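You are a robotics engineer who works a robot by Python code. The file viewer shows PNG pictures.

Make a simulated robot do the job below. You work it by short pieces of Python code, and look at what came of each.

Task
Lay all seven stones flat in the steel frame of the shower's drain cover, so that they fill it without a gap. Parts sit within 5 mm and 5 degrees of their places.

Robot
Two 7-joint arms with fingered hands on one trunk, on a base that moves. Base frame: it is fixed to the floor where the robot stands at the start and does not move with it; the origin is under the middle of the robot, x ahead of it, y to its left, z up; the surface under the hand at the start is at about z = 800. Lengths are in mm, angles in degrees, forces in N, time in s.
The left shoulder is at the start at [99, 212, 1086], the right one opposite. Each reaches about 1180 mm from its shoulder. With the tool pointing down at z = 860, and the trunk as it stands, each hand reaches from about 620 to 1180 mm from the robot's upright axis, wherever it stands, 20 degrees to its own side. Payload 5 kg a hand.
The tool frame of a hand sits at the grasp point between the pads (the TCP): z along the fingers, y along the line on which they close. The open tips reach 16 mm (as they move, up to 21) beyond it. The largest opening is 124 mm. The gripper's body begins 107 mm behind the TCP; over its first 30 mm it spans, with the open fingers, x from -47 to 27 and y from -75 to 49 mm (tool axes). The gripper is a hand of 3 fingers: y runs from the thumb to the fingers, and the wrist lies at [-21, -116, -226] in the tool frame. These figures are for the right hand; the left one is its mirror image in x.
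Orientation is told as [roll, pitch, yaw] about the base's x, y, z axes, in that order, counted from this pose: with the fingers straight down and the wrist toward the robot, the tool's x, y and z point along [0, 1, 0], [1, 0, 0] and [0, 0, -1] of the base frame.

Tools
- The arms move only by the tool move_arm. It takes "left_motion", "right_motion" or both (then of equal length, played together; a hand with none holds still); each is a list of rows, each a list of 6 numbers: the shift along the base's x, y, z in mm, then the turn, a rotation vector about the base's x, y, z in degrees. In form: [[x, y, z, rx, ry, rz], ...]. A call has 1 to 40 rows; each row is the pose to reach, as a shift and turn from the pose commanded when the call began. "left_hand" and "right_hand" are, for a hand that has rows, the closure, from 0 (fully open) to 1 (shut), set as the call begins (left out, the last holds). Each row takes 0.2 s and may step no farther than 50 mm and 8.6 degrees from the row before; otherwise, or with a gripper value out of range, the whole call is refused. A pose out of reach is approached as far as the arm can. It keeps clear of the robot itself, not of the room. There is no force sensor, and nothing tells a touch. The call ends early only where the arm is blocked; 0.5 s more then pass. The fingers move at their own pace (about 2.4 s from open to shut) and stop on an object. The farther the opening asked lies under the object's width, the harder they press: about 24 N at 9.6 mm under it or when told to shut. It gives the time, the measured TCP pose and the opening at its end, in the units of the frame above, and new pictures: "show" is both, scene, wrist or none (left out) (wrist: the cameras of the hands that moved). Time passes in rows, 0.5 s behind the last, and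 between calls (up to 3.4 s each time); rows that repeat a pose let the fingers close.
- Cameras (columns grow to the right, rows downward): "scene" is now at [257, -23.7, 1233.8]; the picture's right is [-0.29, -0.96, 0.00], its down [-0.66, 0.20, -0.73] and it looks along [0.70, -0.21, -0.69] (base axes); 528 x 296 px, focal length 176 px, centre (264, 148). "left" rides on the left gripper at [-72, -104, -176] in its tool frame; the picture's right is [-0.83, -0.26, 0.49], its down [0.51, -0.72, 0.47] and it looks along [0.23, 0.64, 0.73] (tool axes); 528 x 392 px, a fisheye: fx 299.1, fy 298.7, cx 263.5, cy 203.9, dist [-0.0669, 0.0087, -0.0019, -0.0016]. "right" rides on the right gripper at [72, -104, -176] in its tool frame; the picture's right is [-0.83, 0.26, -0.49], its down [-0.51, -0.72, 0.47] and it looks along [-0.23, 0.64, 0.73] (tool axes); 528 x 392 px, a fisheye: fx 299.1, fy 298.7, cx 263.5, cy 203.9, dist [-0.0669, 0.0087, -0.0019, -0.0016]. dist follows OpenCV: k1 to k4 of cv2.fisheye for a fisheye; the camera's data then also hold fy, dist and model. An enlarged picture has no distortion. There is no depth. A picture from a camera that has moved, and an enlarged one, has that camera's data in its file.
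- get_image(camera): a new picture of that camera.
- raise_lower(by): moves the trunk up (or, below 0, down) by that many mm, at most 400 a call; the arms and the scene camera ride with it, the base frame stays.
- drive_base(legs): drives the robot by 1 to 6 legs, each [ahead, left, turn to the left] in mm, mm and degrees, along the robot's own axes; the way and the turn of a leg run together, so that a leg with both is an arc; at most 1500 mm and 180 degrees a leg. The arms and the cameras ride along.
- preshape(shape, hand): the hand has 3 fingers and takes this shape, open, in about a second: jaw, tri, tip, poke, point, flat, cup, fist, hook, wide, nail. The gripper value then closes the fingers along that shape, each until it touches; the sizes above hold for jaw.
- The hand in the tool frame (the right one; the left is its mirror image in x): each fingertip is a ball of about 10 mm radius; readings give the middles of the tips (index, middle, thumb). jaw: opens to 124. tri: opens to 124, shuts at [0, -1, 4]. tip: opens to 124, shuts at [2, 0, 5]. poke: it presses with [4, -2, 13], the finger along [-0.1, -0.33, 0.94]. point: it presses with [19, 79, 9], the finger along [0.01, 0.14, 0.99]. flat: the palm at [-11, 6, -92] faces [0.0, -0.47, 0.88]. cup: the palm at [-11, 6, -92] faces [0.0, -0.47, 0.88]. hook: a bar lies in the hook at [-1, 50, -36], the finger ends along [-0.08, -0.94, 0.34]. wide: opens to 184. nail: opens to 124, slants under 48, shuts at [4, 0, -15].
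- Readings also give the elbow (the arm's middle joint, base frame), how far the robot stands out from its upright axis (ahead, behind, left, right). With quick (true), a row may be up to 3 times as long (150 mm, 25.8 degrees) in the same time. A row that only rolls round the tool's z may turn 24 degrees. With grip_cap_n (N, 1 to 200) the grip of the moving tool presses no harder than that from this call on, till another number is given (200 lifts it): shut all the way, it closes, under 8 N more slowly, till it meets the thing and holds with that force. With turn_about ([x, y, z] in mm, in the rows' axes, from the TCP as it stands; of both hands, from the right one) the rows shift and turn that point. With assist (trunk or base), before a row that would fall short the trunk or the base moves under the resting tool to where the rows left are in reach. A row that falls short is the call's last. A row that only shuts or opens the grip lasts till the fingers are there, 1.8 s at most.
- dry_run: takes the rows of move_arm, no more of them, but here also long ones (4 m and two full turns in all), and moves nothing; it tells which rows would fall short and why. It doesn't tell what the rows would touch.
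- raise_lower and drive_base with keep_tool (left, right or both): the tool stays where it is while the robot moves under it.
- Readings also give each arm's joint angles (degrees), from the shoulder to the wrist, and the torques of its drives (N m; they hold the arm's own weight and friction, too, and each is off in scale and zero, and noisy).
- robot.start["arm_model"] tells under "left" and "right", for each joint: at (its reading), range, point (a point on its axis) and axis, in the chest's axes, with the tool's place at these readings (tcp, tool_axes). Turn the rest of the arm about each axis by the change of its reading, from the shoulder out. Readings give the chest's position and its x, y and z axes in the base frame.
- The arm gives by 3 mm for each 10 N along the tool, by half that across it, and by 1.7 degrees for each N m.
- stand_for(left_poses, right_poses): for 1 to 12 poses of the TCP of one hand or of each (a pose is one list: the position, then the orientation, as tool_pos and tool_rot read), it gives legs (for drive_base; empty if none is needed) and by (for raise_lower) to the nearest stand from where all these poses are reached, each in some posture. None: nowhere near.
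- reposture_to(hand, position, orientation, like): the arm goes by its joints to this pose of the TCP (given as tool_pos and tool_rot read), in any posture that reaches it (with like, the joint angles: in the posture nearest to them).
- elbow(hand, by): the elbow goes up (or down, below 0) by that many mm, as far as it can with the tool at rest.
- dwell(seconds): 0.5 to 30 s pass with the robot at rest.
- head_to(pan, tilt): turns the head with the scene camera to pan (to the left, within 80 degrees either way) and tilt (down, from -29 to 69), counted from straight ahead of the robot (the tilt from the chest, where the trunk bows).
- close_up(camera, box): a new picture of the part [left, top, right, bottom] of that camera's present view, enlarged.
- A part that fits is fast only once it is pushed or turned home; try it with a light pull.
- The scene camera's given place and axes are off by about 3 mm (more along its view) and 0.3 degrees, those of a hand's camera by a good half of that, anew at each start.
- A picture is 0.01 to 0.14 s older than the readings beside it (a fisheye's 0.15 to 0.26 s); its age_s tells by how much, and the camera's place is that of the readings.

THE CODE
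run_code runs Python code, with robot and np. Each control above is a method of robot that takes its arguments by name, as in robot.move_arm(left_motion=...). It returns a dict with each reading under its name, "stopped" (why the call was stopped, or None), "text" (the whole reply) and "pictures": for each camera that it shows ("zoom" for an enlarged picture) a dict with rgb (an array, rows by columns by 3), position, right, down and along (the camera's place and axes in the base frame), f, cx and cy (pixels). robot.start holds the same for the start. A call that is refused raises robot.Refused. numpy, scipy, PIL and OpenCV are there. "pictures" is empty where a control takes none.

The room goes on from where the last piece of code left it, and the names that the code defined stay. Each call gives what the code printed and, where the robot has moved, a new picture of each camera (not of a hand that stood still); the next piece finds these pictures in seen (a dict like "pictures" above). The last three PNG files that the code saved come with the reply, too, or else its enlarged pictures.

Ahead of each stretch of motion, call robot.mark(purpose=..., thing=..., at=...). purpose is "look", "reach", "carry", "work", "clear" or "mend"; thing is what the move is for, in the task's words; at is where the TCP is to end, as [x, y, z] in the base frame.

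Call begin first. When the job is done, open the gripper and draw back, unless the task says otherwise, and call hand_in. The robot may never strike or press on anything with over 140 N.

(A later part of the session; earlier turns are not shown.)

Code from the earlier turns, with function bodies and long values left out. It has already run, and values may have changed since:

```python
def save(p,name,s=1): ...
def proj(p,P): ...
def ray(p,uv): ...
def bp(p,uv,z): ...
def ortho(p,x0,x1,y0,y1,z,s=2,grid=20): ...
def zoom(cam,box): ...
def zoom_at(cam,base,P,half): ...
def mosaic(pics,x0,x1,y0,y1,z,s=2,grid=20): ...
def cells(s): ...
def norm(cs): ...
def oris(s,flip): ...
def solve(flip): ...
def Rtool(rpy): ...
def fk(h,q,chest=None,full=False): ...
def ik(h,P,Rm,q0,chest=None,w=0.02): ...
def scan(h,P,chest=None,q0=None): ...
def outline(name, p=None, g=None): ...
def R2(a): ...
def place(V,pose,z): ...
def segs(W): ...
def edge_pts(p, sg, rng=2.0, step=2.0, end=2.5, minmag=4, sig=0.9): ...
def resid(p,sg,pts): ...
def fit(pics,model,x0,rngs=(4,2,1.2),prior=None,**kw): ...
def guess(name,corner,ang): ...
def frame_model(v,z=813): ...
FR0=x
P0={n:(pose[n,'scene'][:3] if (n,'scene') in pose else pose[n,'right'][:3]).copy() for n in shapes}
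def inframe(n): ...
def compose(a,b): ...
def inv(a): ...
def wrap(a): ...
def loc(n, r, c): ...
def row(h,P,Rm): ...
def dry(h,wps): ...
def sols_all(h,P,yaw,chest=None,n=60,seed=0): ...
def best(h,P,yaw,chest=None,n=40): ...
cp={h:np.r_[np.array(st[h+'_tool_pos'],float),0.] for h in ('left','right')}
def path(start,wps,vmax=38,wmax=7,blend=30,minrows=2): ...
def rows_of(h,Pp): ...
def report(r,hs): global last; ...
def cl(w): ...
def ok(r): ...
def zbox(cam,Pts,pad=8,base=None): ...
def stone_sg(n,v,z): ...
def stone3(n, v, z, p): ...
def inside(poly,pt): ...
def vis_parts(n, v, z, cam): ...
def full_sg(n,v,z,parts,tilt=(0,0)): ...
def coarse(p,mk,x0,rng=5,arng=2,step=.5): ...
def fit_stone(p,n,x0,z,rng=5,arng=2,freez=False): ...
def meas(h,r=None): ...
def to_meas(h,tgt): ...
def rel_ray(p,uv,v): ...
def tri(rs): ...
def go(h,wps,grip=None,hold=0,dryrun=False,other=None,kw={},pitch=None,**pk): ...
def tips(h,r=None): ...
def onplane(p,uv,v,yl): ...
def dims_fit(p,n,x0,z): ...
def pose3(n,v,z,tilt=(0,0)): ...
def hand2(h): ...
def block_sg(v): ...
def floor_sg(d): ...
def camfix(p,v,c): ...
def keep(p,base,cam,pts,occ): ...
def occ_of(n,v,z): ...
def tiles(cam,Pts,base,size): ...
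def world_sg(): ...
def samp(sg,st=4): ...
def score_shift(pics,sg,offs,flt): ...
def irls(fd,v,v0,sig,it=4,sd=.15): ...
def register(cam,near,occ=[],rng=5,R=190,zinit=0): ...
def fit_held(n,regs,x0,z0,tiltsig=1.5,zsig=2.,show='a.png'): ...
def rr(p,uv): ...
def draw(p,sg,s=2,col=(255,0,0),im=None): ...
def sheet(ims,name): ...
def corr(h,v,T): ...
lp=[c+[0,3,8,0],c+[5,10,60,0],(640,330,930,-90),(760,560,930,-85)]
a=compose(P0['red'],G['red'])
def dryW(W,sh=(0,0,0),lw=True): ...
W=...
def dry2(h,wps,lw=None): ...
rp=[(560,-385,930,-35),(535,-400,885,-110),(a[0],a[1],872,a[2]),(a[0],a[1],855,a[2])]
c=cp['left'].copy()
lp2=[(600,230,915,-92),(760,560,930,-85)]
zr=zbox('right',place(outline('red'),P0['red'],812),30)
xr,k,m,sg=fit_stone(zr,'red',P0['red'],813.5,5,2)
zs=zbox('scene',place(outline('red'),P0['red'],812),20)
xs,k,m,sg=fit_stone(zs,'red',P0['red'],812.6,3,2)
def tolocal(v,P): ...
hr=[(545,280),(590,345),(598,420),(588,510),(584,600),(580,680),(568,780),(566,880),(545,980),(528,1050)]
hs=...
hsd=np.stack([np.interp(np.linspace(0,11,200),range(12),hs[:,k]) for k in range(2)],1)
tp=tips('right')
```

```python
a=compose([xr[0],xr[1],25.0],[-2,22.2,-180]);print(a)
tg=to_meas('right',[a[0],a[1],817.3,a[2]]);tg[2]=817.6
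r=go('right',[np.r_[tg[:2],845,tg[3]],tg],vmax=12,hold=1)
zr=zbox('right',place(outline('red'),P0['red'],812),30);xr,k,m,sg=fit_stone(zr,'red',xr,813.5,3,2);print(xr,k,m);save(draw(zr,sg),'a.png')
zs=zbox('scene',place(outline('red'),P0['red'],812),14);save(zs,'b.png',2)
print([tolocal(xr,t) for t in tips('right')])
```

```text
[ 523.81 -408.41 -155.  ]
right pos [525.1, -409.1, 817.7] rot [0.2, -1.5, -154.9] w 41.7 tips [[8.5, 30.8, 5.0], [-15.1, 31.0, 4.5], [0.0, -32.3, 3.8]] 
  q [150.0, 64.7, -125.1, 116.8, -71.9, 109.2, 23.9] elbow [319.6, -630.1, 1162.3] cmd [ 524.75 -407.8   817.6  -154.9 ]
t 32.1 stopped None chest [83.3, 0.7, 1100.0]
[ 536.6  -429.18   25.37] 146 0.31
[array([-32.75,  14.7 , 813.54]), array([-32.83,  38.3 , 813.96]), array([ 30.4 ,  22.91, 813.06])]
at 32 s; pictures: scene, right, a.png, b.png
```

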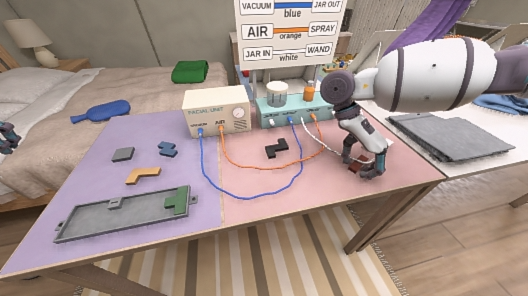

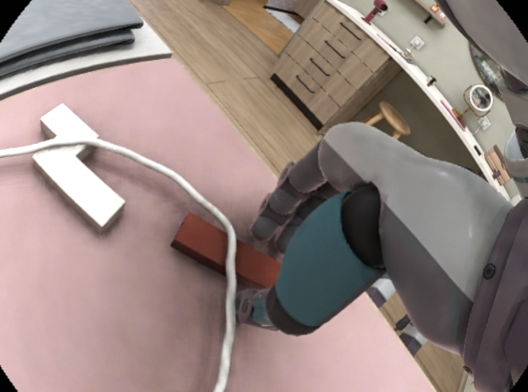

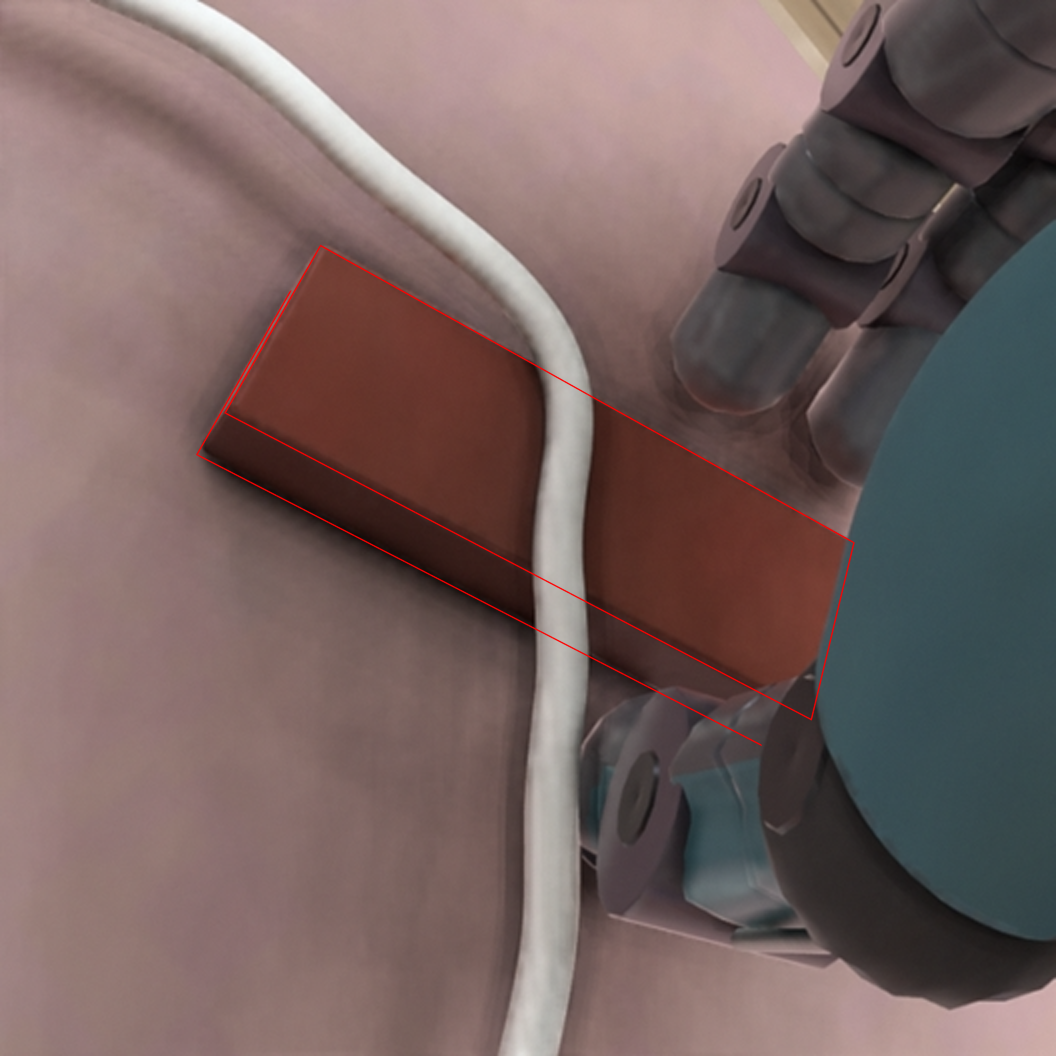

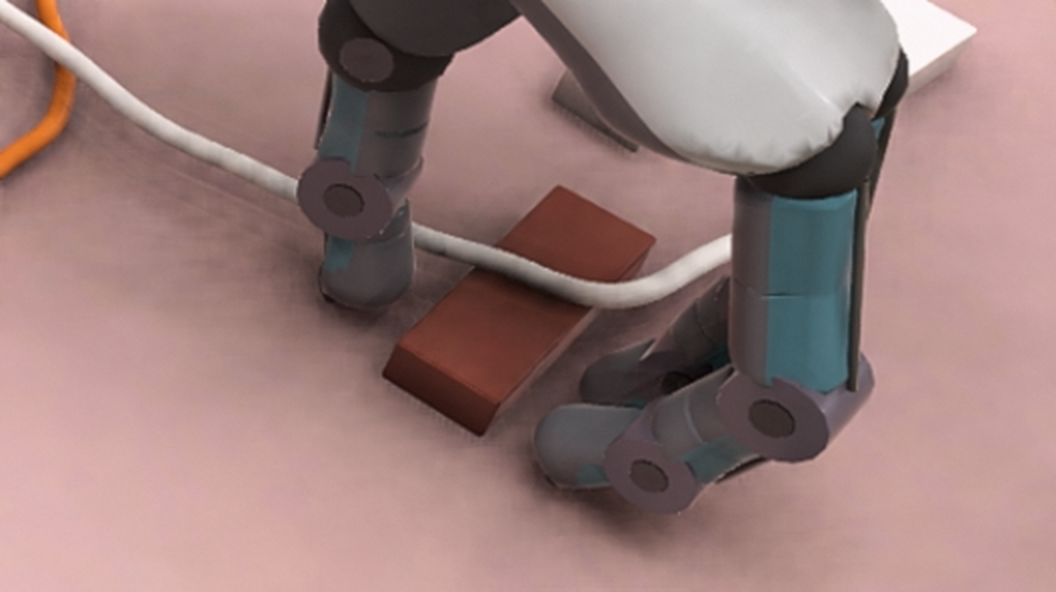

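```python
d=R2(25)@np.array([.5,-1.0])
r=go('right',[cp['right']+[d[0],d[1],-.8,0]],grip=cl(12),hold=3,kw=dict(grip_cap_n=14))
gz=meas('right').copy()
zr=zbox('right',place(outline('red'),P0['red'],812),30);xr,k,m,sg=fit_stone(zr,'red',xr,813.5,3,3);print(xr,k,m);save(draw(zr,sg),'a.png')
zs=zbox('scene',place(outline('red'),P0['red'],812),14);save(zs,'b.png',2)
print([tolocal(xr,t) for t in tips('right')])
```

```text
right pos [526.6, -409.5, 817.5] rot [0.1, -1.3, -154.8] w 21.9 tips [[9.0, 19.0, 5.6], [-16.1, 19.9, 5.0], [0.4, -22.6, 3.0]] 
  q [151.8, 64.3, -127.1, 116.8, -71.4, 108.6, 23.5] elbow [316.6, -630.2, 1165.3] cmd [ 525.62 -408.49  816.8  -154.9 ]
t 34.1 stopped None chest [82.7, 1.5, 1097.2]
[ 537.65 -430.46   25.57] 137 0.33
[array([-20.1 ,  14.79, 812.35]), array([-20.82,  39.89, 812.92]), array([ 21.6 ,  23.12, 813.99])]
at 34 s; pictures: scene, right, a.png, b.png
```

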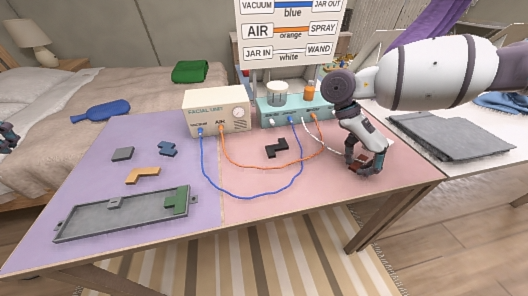

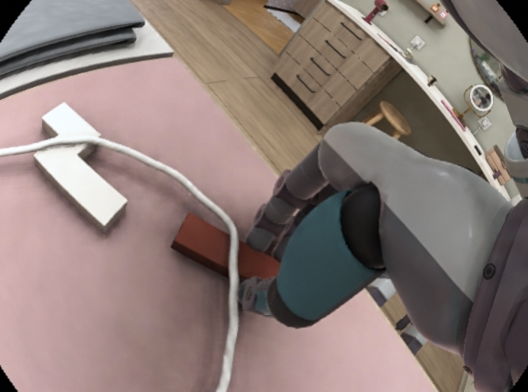

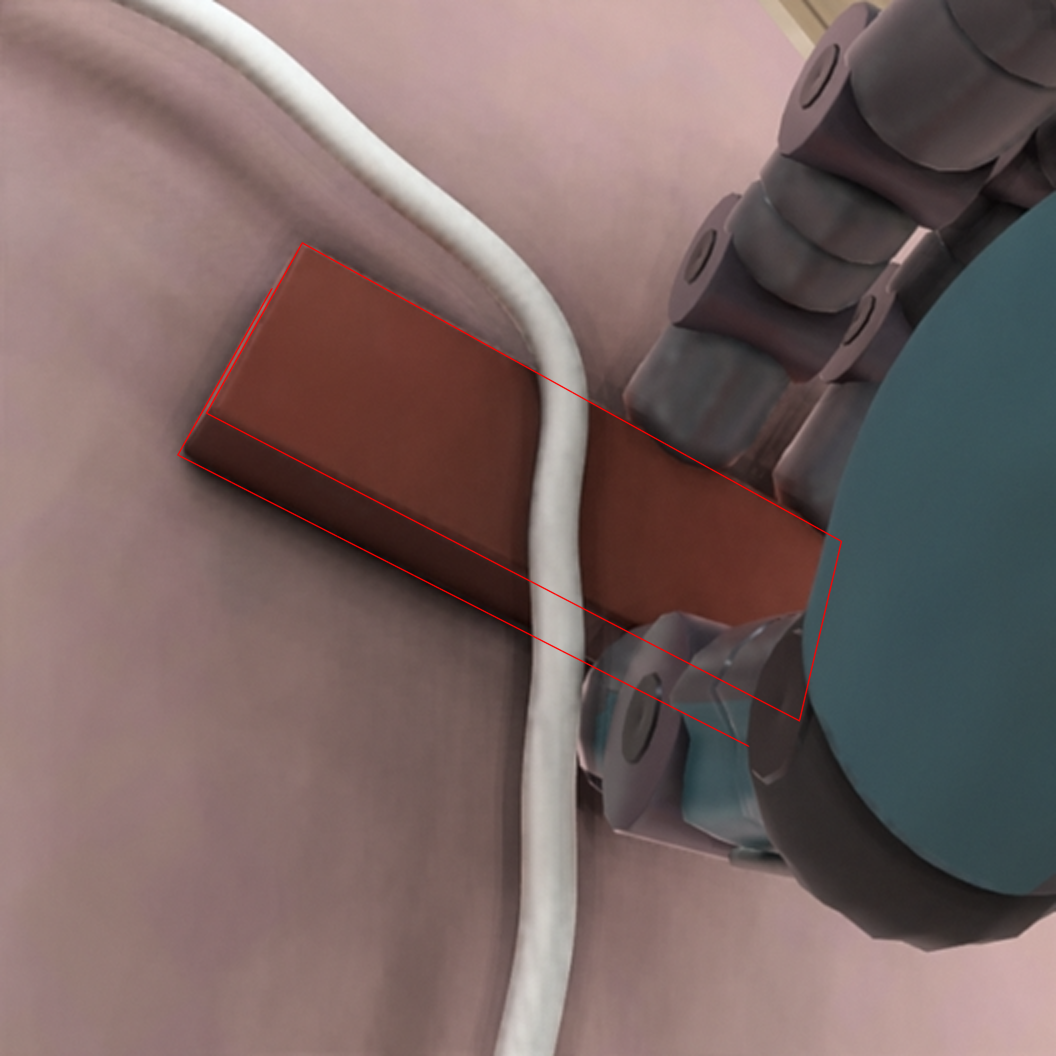

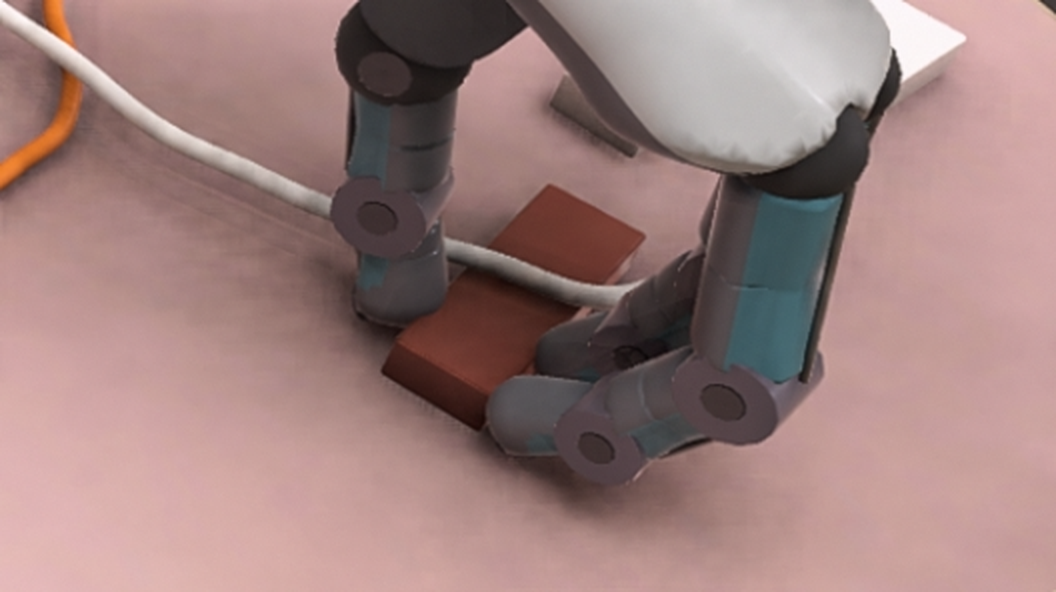

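```python
robot.mark(purpose='carry',thing='red bar stone',at=[590,196,829])
d=R2(22)@np.array([0,60.])
r=go('right',[cp['right']+[d[0],d[1],1.2,0]],vmax=12,hold=1)
xe=xr+np.r_[d,0]
zr=zbox('right',place(outline('red'),xe,812),60);xr2,k,m,sg=fit_stone(zr,'red',xe,812.5,4,3,freez=True);print(xr2,k,m);save(draw(zr,sg),'a.png')
zs=zoom('scene',[300,105,410,185]);save(zs,'b.png',2)
print([tolocal(xr2,t) for t in tips('right')])
```

```text
right pos [502.7, -353.6, 818.9] rot [0.1, -1.3, -154.9] w 21.8 tips [[9.0, 19.0, 5.6], [-16.1, 19.9, 5.0], [0.4, -22.6, 3.0]] 
  q [149.9, 61.0, -124.6, 121.7, -67.6, 105.8, 31.5] elbow [342.4, -612.8, 1172.3] cmd [ 503.15 -352.86  818.   -154.9 ]
t 36.4 stopped None chest [82.8, 1.3, 1097.2]
[ 511.98 -376.55   26.01  808.9 ] 142 0.18
[array([-17.54,  15.99, 813.75]), array([-18.03,  41.1 , 814.32]), array([ 24.24,  23.93, 815.39])]
at 36 s; pictures: scene, right, a.png, b.png
```

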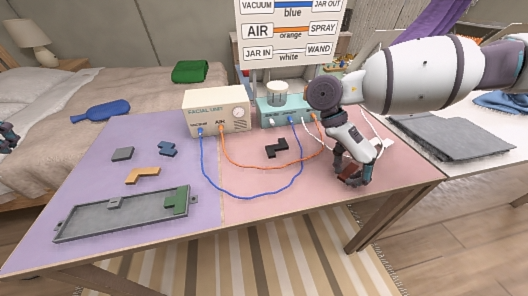

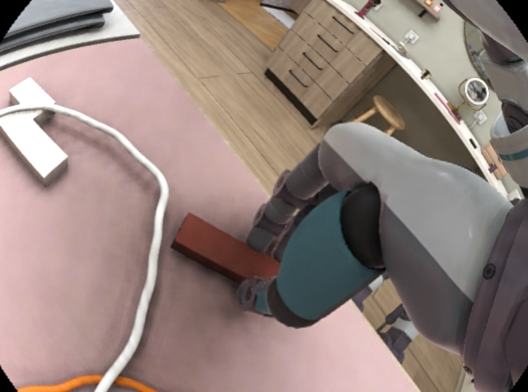

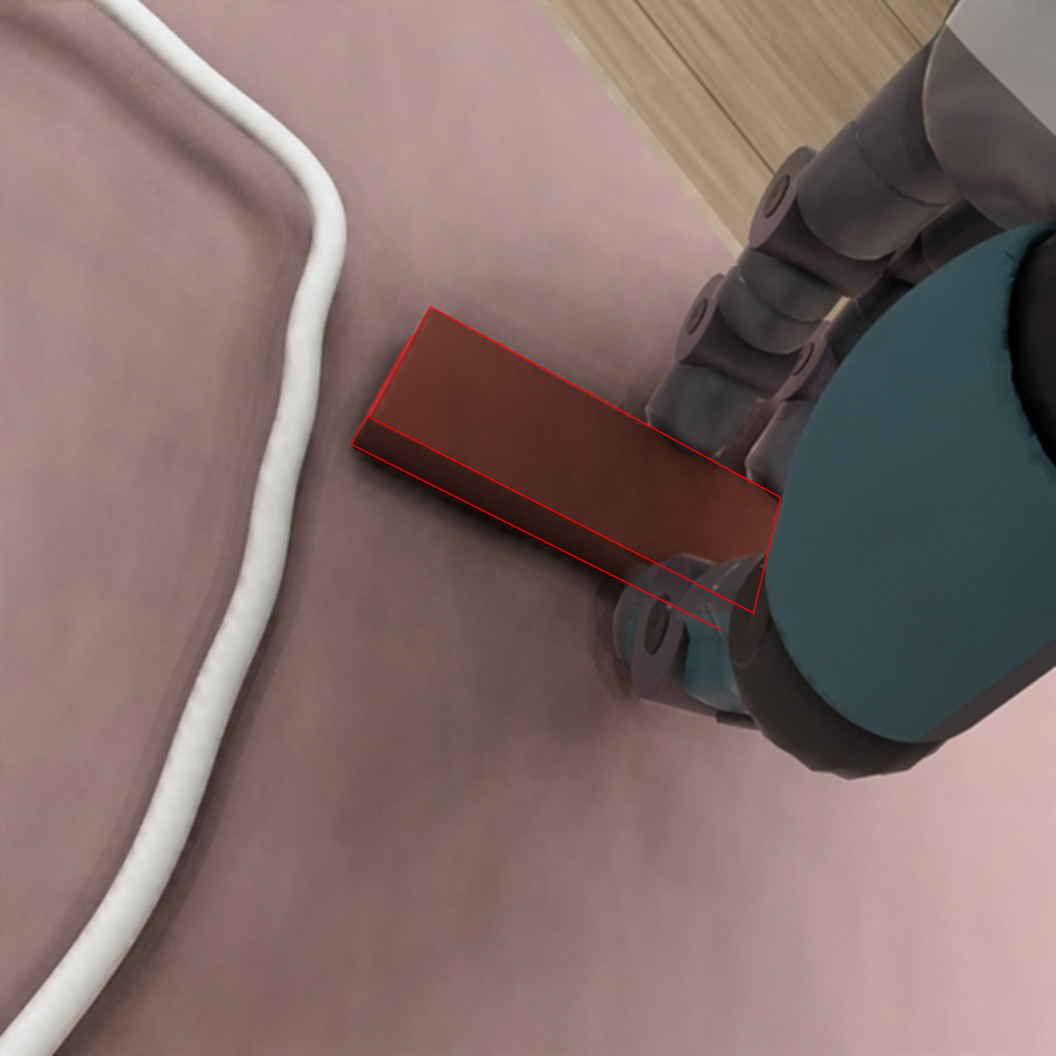

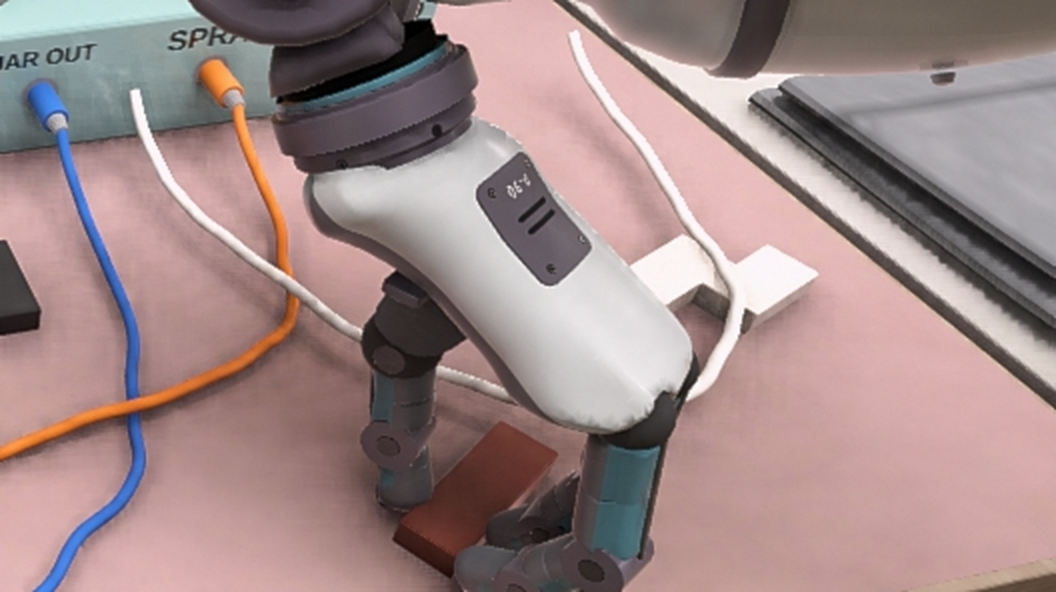

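```python
xr2=fit_stone(zr,'red',xr2[:3],812.5,2,1)[0];g0=meas('right').copy()
r=go('right',[cp['right']+[2,6,26,0]],vmax=12,hold=1)
dd=meas('right')-g0;xe=xr2+[dd[0],dd[1],0];ze=812.5+dd[2]
IR=lambda cam:dict(v=np.zeros(6),c=np.zeros(3),base=robot.get_image(camera=cam)['pictures'][cam],cam=cam)
v=fit_held('red',[IR('right')],xe,ze,tiltsig=3);print(xe,ze)
save(zbox('scene',place(outline('red'),xe,ze),14),'b.png',2)
```

```text
right pos [507.0, -345.4, 844.7] rot [0.1, -1.3, -154.9] w 20.8 tips [[9.0, 19.0, 5.6], [-16.1, 19.9, 5.0], [-0.2, -23.6, 3.3]] 
  q [151.4, 60.4, -123.3, 121.8, -65.1, 107.4, 32.3] elbow [343.5, -609.8, 1184.9] cmd [ 505.15 -346.86  844.   -154.9 ]
t 37.7 stopped None chest [82.7, -0.1, 1099.8]
   right alone at z0 [ 514.66 -367.33   25.9 ] 172 0.163
held red [ 514.34 -367.66   25.22  837.85    2.11   -0.7 ] 173 0.083
[ 518.22 -367.91   26.53] 838.3000000000001
at 38 s; pictures: scene, right, a.png, b.png
```

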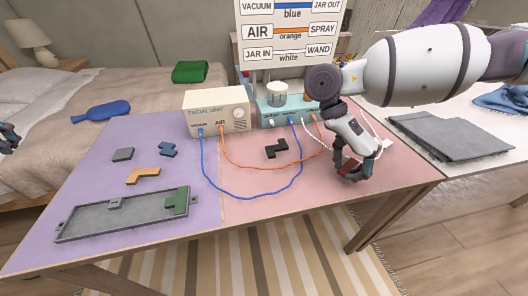

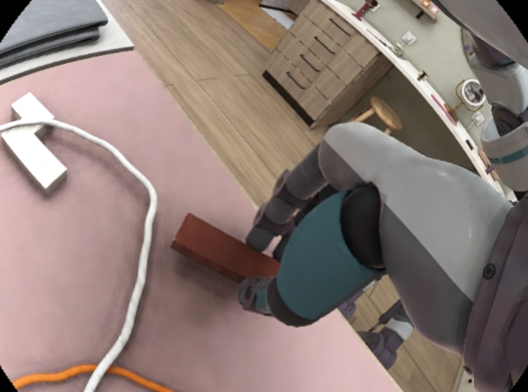

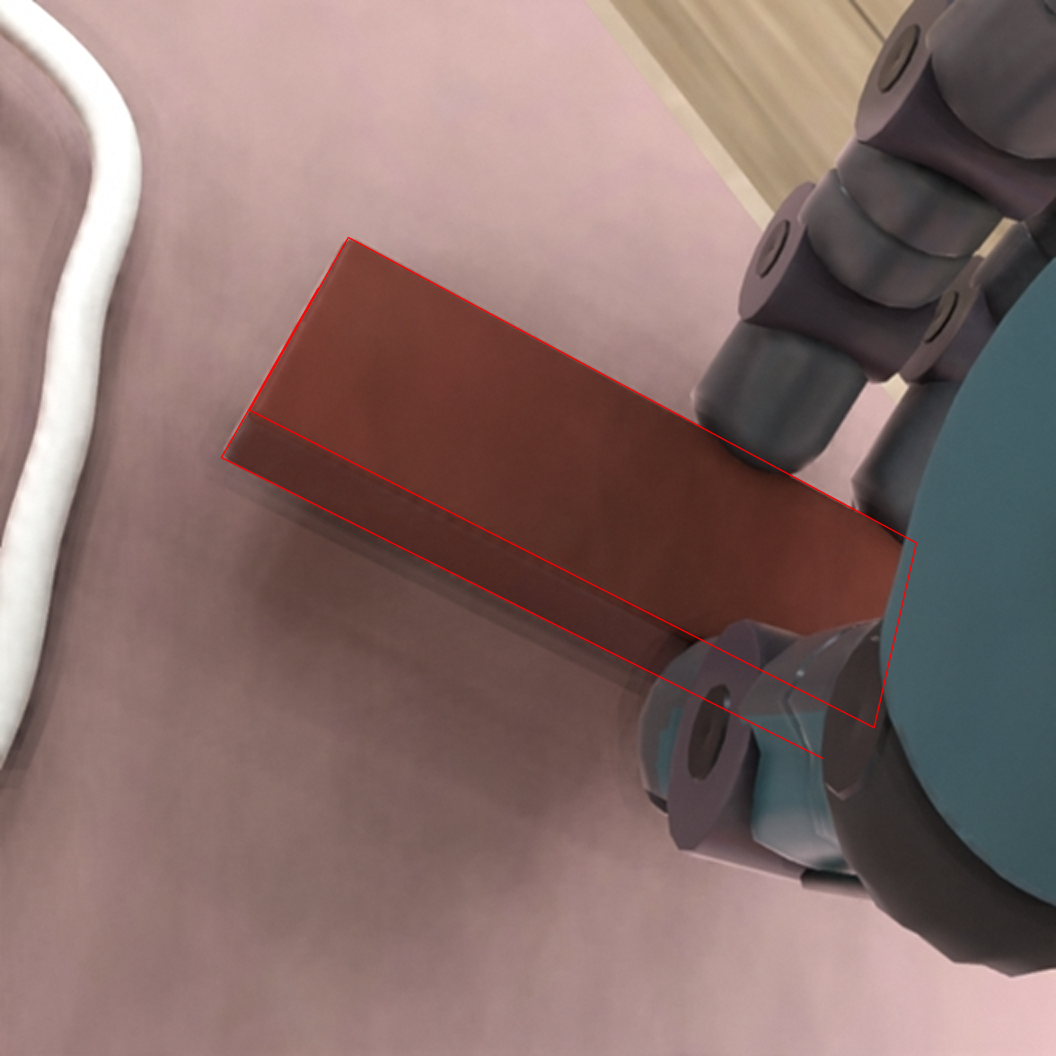

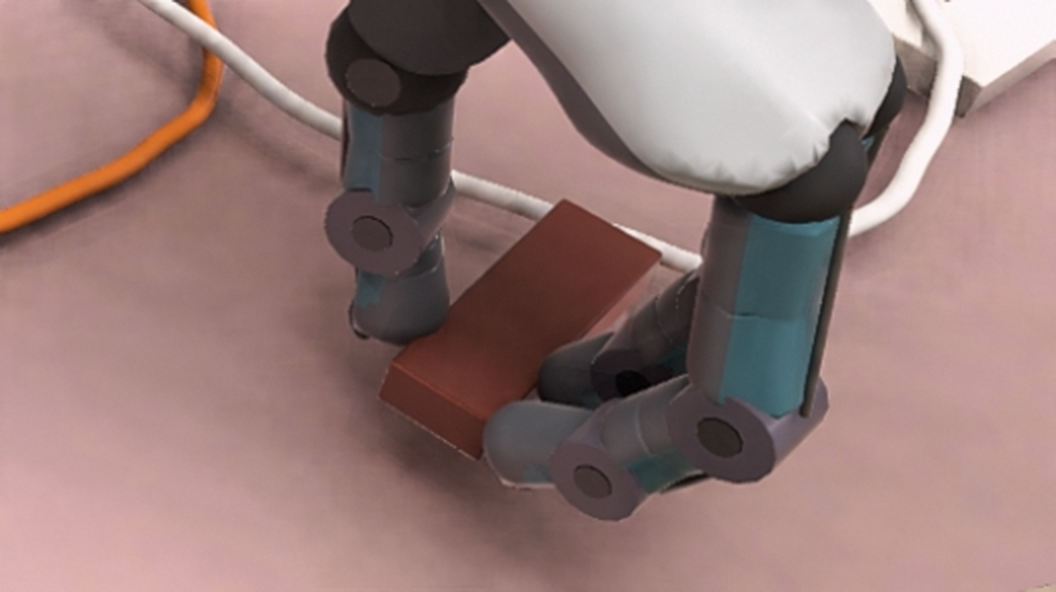

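```python
def target(n,dx=0,dy=0):
    T=compose(FR0[:3],inframe(n)+[dx,dy,0]);T[2]=wrap(T[2]);return T
def near_yaw(y,ref): return ref+wrap(y-ref)
inh=compose(inv(hand2('right')),[516.5,-367.8,25.6]);print(inh)
T=target('red',0.3,-1.3);H=compose(T,inv(inh));H[2]=near_yaw(H[2],-180);print(T,H)
wp=[(520,-320,872,-158),(575,-50,872,-178),(H[0],H[1]-4,864,H[2]),(H[0],H[1],839,H[2])]
if ok(go('right',wp,dryrun=True)):
    r=go('right',wp,hold=1,vmax=34)
    xe=compose(hand2('right'),inh);xe[2]=wrap(xe[2]);ze=meas('right')[2]-6.3
    RR=register('right',T,occ_of('red',xe,ze));RS=register('scene',T,occ_of('red',xe,ze),rng=3)
    v=fit_held('red',[RR,RS],xe,ze,tiltsig=3);print('target',T,'expected',xe,ze)
```

```text
[  0.9   24.31 180.5 ]
[588.81 169.81  -3.69] [ 591.48  194.   -184.19]
18 rows: every row is in reach
right pos [590.8, 192.6, 839.8] rot [0.1, -1.3, 175.8] w 20.0 tips [[8.4, 18.9, 5.3], [-14.9, 20.1, 5.6], [0.0, -23.1, 2.7]] 
  q [139.5, 2.0, -110.8, 81.7, -35.3, 83.0, 70.6] elbow [567.5, -190.4, 1186.3] cmd [ 591.48  194.    839.   -184.19]
t 42.1 stopped None chest [82.7, -0.0, 1099.5]
right registered [-1.5  -2.03  1.06 -0.45  0.53 -0.05] 825 0.14 5 tiles
scene registered [-0.02 -0.03  0.09  0.01 -0.02  0.  ] 1595 0.088 4 tiles
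   right alone at z0 [587.56 168.2   -3.51] 176 0.096
   scene alone at z0 [588.6  166.93  -5.54] 197 0.175
held red [588.02 167.96  -4.3  834.28   1.4    0.03] 359 0.087
target [588.81 169.81  -3.69] expected [588.12 168.42  -3.7 ] 833.5
at 42 s; pictures: scene, right, a.png
```

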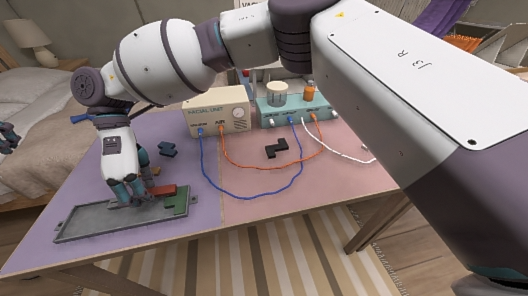

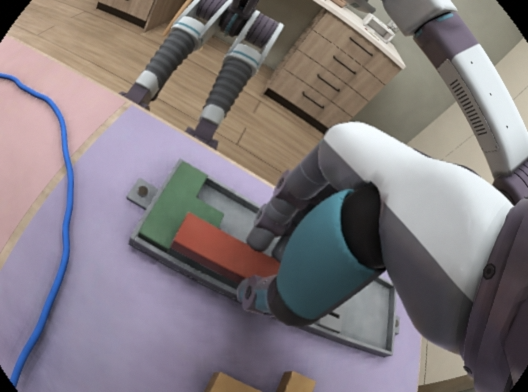

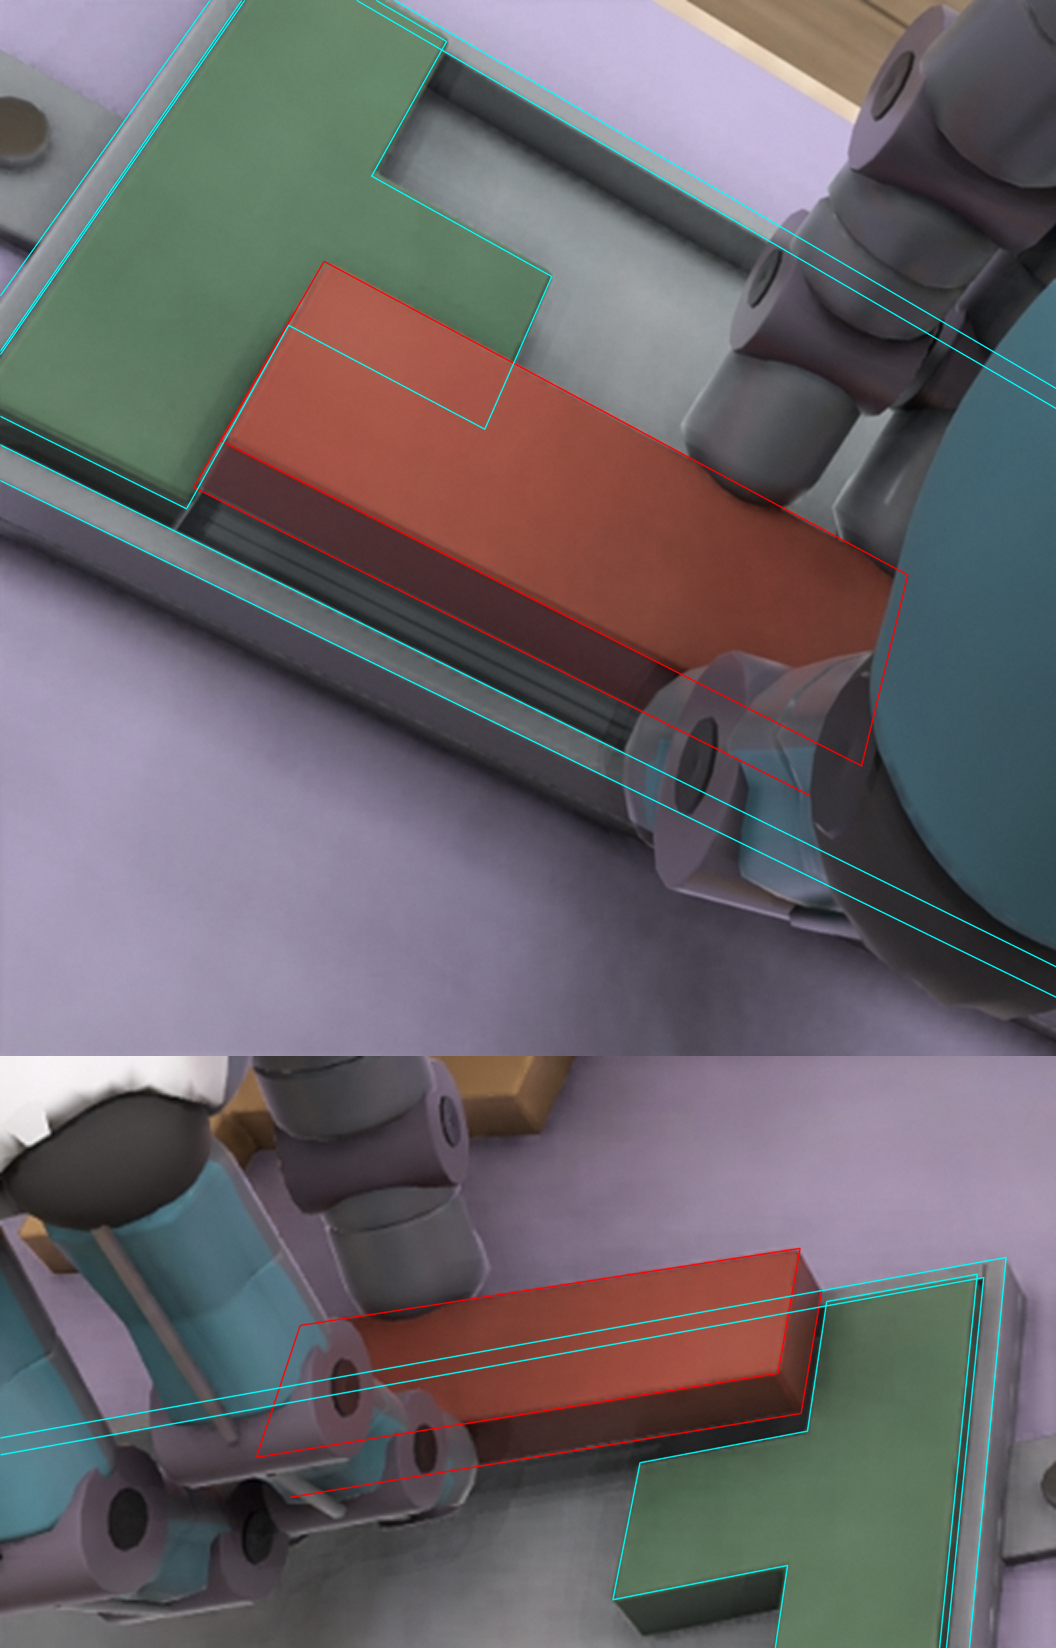

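```python
T=target('red',0.0,-1.0)
d=corr('right',v,T);print(d);z0=v[3];m0=meas('right')[2]
r=go('right',[cp['right']+d+[0,0,-3.3,0]],vmax=3,hold=1)
ze=z0+meas('right')[2]-m0
RR=register('right',T,occ_of('red',T,ze));RS=register('scene',T,occ_of('red',T,ze),rng=3)
v=fit_held('red',[RR,RS],T,ze,tiltsig=3,show=None);print('target',T,'expected',ze)
```

```text
[0.24 2.2  0.   0.61]
right pos [589.9, 195.0, 835.4] rot [0.0, -1.1, 176.3] w 20.0 tips [[8.4, 18.9, 5.3], [-14.9, 20.1, 5.6], [0.0, -23.1, 2.7]] 
  q [139.2, 1.6, -110.8, 81.4, -35.6, 83.1, 70.2] elbow [568.8, -191.7, 1181.0] cmd [ 591.73  196.2   835.7  -183.59]
t 43.1 stopped None chest [82.5, 0.1, 1099.5]
right registered [ 0.63  0.17  0.6  -0.01 -0.01 -0.23] 1213 0.105 6 tiles
scene registered [ 0.06 -0.02 -0.03  0.01 -0.    0.  ] 1602 0.088 4 tiles
   right alone at z0 [589.68 171.39  -3.01] 177 0.092
   scene alone at z0 [589.05 168.2   -4.85] 197 0.155
held red [589.32 168.29  -3.78 829.52   1.27  -0.32] 380 0.083
target [588.53 170.13  -3.69] expected 829.8815185083599
at 43 s; pictures: scene, right, 255_zoom.png, 256_zoom.png, 257_zoom.png
```

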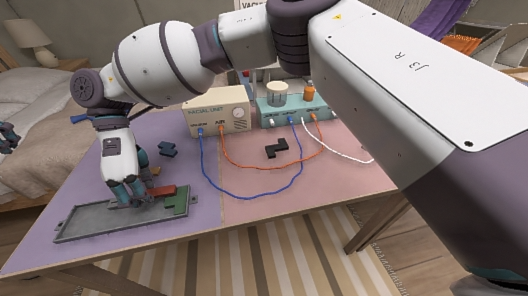

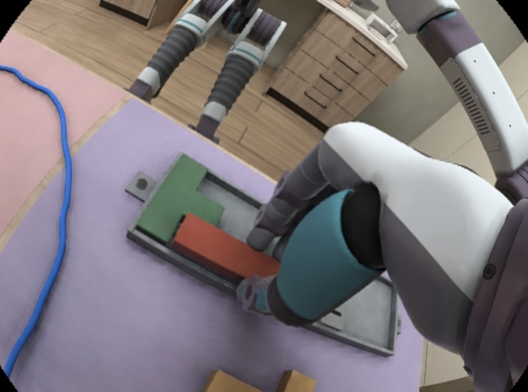

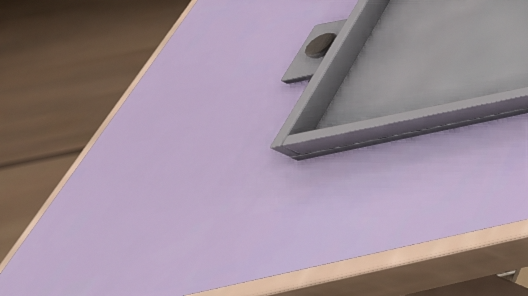

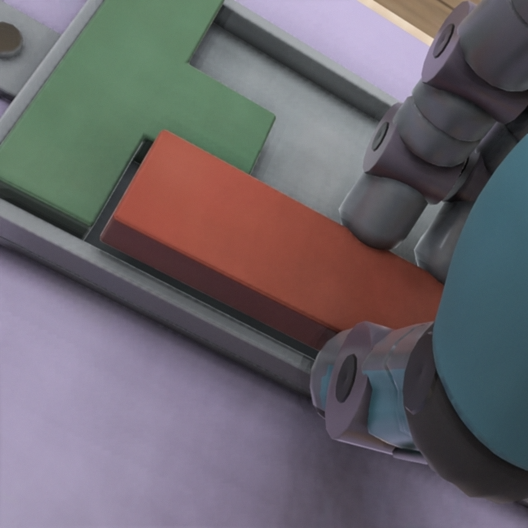

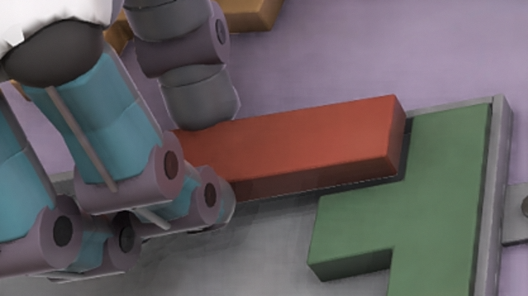

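```python
r=robot.dwell(seconds=0.5);report(r,['right'])
ze=z0+meas('right')[2]-m0
RR=register('right',T,occ_of('red',T,ze));RS=register('scene',T,occ_of('red',T,ze),rng=3)
v=fit_held('red',[RR,RS],T,ze,tiltsig=3);print('target',T,'expected',ze)
```

```text
right pos [589.8, 194.9, 835.4] rot [0.0, -1.1, 176.3] w 20.0 tips [[8.4, 18.9, 5.3], [-14.9, 20.1, 5.6], [0.0, -23.1, 2.7]] 
  q [139.2, 1.6, -110.8, 81.4, -35.6, 83.1, 70.2] elbow [567.6, -190.8, 1183.0] cmd [ 591.73  196.2   835.7  -183.59]
t 43.6 stopped None chest [82.5, 0.1, 1099.5]
right registered [ 0.77  0.25  0.43 -0.01 -0.01 -0.24] 1207 0.113 6 tiles
scene registered [ 0.03 -0.03 -0.08  0.01 -0.    0.  ] 1601 0.091 4 tiles
   right alone at z0 [589.79 171.41  -3.04] 178 0.111
   scene alone at z0 [588.98 168.32  -4.93] 199 0.213
held red [589.4  169.17  -3.81 829.39   1.38  -0.39] 379 0.102
target [588.53 170.13  -3.69] expected 829.8815185083599
at 44 s; pictures: scene, a.png
```

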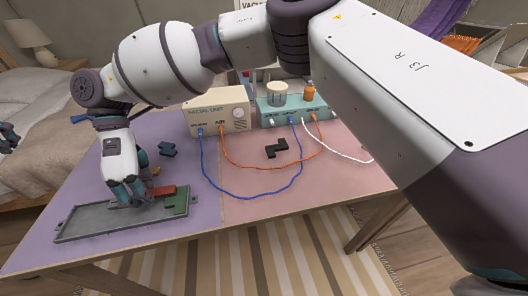

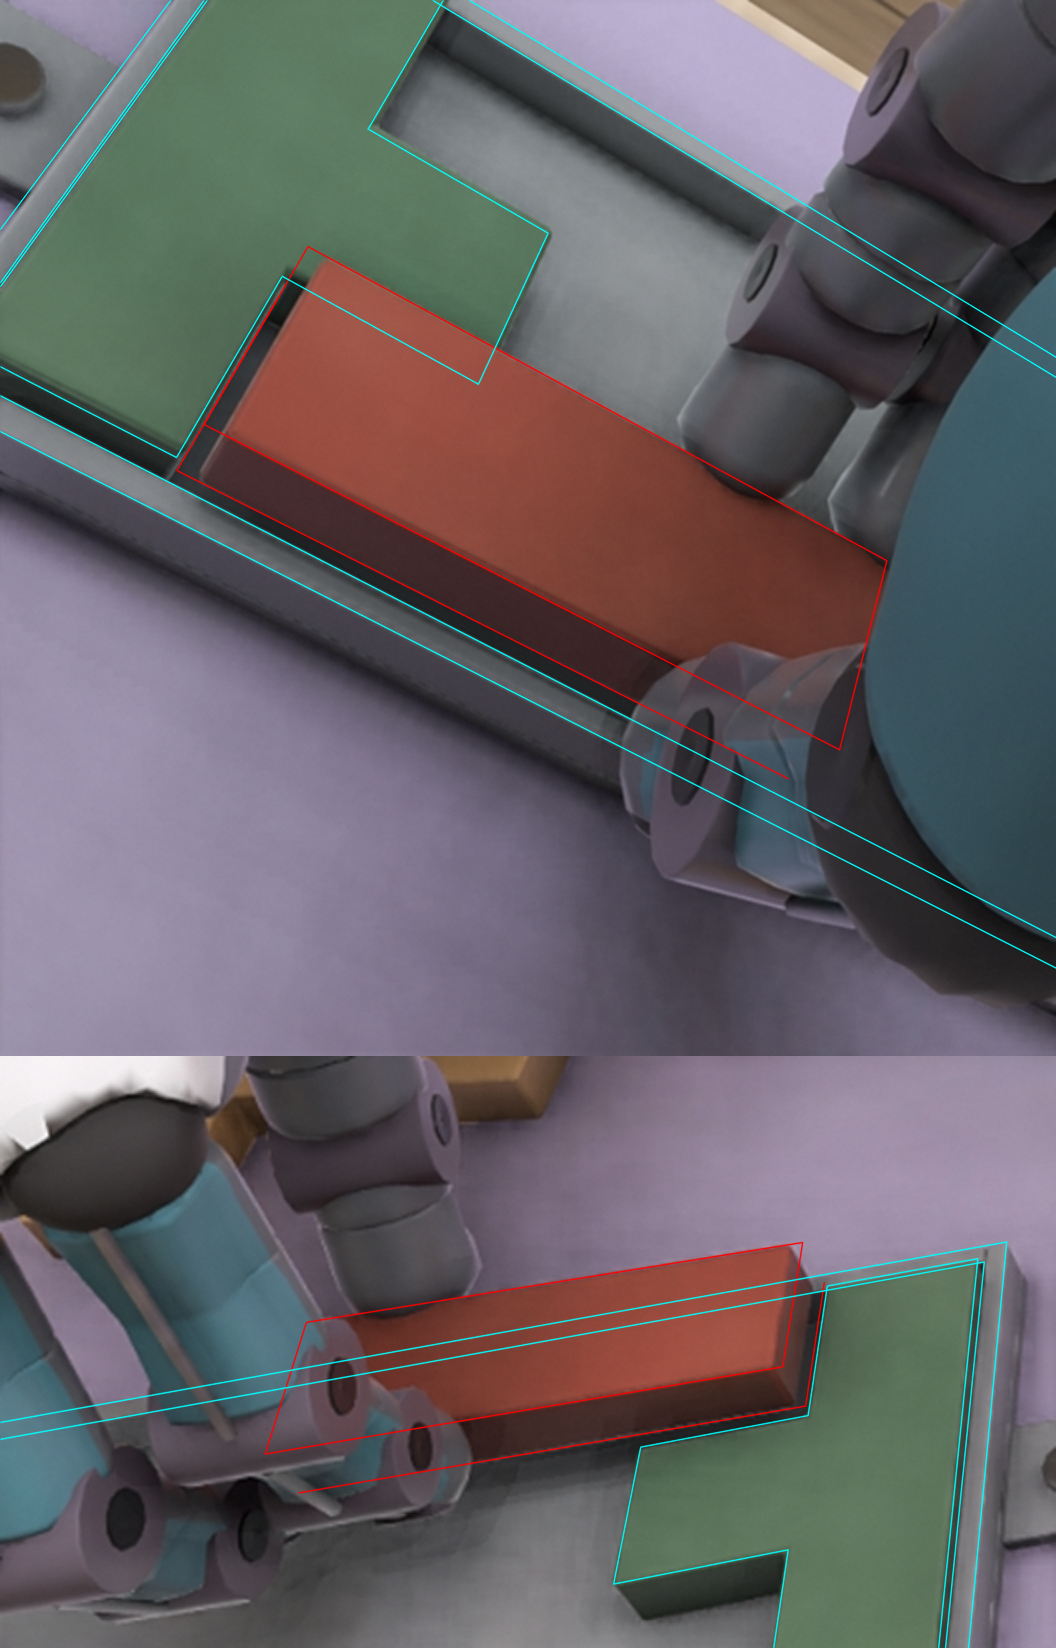

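```python
def fit_held(n,regs,x0,z0,tiltsig=1.5,zsig=2.,show='a.png',rng=5,seated=False,tilt0=(0,0),use=None):
    views=[];x0=np.array(x0[:3],float);st_=[]
    for j,Rg in enumerate(regs):
        p0=zbox(Rg['cam'],place(outline(n),x0,z0),24 if Rg['cam']!='scene' else 12,Rg['base']);p=camfix(p0,Rg['v'],Rg['c'])
        parts=[] if seated else vis_parts(n,x0,z0,p['position']);flt=lambda p_,pts:keep(p0,Rg['base'],Rg['cam'],pts,[])
        xc=x0 if j==0 else st_[0];rg_=rng if j==0 else 1.6
        bst=(-1,None);offs=np.array([(dx,dy,0) for dx in np.arange(-rg_,rg_+.01,.4) for dy in np.arange(-rg_,rg_+.01,.4)])
        for da in np.arange(-3,3.1,.75):
            sc=score_shift([p],full_sg(n,xc+[0,0,da],z0,parts,tilt0),offs,flt)
            if sc.max()>bst[0]:bst=(sc.max(),xc+np.r_[-offs[sc.argmax(),:2],da])
        x=bst[1]
        for rg in (1.2,.9):
            pts=flt(p,edge_pts(p,full_sg(n,x,z0,parts,tilt0),rg,step=1.5,end=1.5))
            x,k,m=irls(lambda w:resid(p,full_sg(n,w,z0,parts,tilt0),pts),x,x,np.array([5,5,5]))
        print('  ',Rg['cam'],'alone at z0',x,k,m);views.append((p,p0,Rg,parts,pts));st_.append(x)
    v=np.r_[np.mean(st_,0),z0,tilt0];v0=v.copy();mk=lambda w,parts:full_sg(n,w,w[3],parts,w[4:6])
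    for rg in (None,.9,.7):
        if rg: views=[(p,p0,Rg,parts,keep(p0,Rg['base'],Rg['cam'],edge_pts(p,mk(v,parts),rg,step=1.5,end=1.5),[])) for p,p0,Rg,parts,_ in views]
        v,k,m=irls(lambda w:np.concatenate([resid(p,mk(w,parts),pts) for p,p0,Rg,parts,pts in views]),v,v0,np.array([5,5,5,zsig,tiltsig,tiltsig]))
    e=compose(inv(target(n)),v[:3]);ef=np.r_[R2(-FR0[2])@(v[:2]-target(n)[:2]),wrap(e[2])]
    print('held',n,v,k,m,' off nominal (frame axes)',ef)
    if show: sheet([draw(p,mk(v,parts),2,(255,0,0) if n not in('red','orange') else (255,255,0),draw(p,world_sg(),2,(0,255,255))) for p,p0,Rg,parts,pts in views],show)
    return v
def look(h,n,x0,z0,**kw):
    global RH,RS
    RH=register(h,x0,occ_of(n,x0,z0),zinit=-2 if h=='left' else 0);RS=register('scene',x0,occ_of(n,x0,z0),rng=3)
    return fit_held(n,[RH,RS],x0,z0,**kw)
z0=829.4;m0=meas('right')[2]
r=go('right',[cp['right']+[-.9,-1.1,-1,0],cp['right']+[-.9,-1.1,-5,0]],vmax=3,hold=1,blend=.5)
v=look('right','red',[588.7,170.3,-3.7],z0+meas('right')[2]-m0,tilt0=(1.3,-.3),rng=2.4)
```

```text
right pos [590.2, 194.3, 831.4] rot [0.0, -1.1, 176.3] w 20.0 tips [[8.4, 18.9, 5.3], [-14.9, 20.1, 5.6], [0.0, -23.1, 2.7]] 
  q [138.9, 1.7, -111.0, 81.7, -35.9, 82.7, 70.1] elbow [569.0, -192.5, 1180.7] cmd [ 590.83  195.1   830.7  -183.59]
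t 44.9 stopped None chest [82.5, 0.1, 1099.5]
right registered [ 0.83  0.16 -0.7   0.34 -0.34 -0.42] 743 0.128 5 tiles
scene registered [ 0.05 -0.02 -0.13  0.02 -0.01  0.01] 1580 0.089 4 tiles
   right alone at z0 [589.29 170.12  -3.86] 178 0.18
   scene alone at z0 [587.27 169.75  -3.34] 194 0.176
held red [588.38 170.21  -3.58 824.15   1.46  -0.5 ] 367 0.123  off nominal (frame axes) [-0.16 -0.93  0.11]
at 45 s; pictures: scene, right, a.png
```

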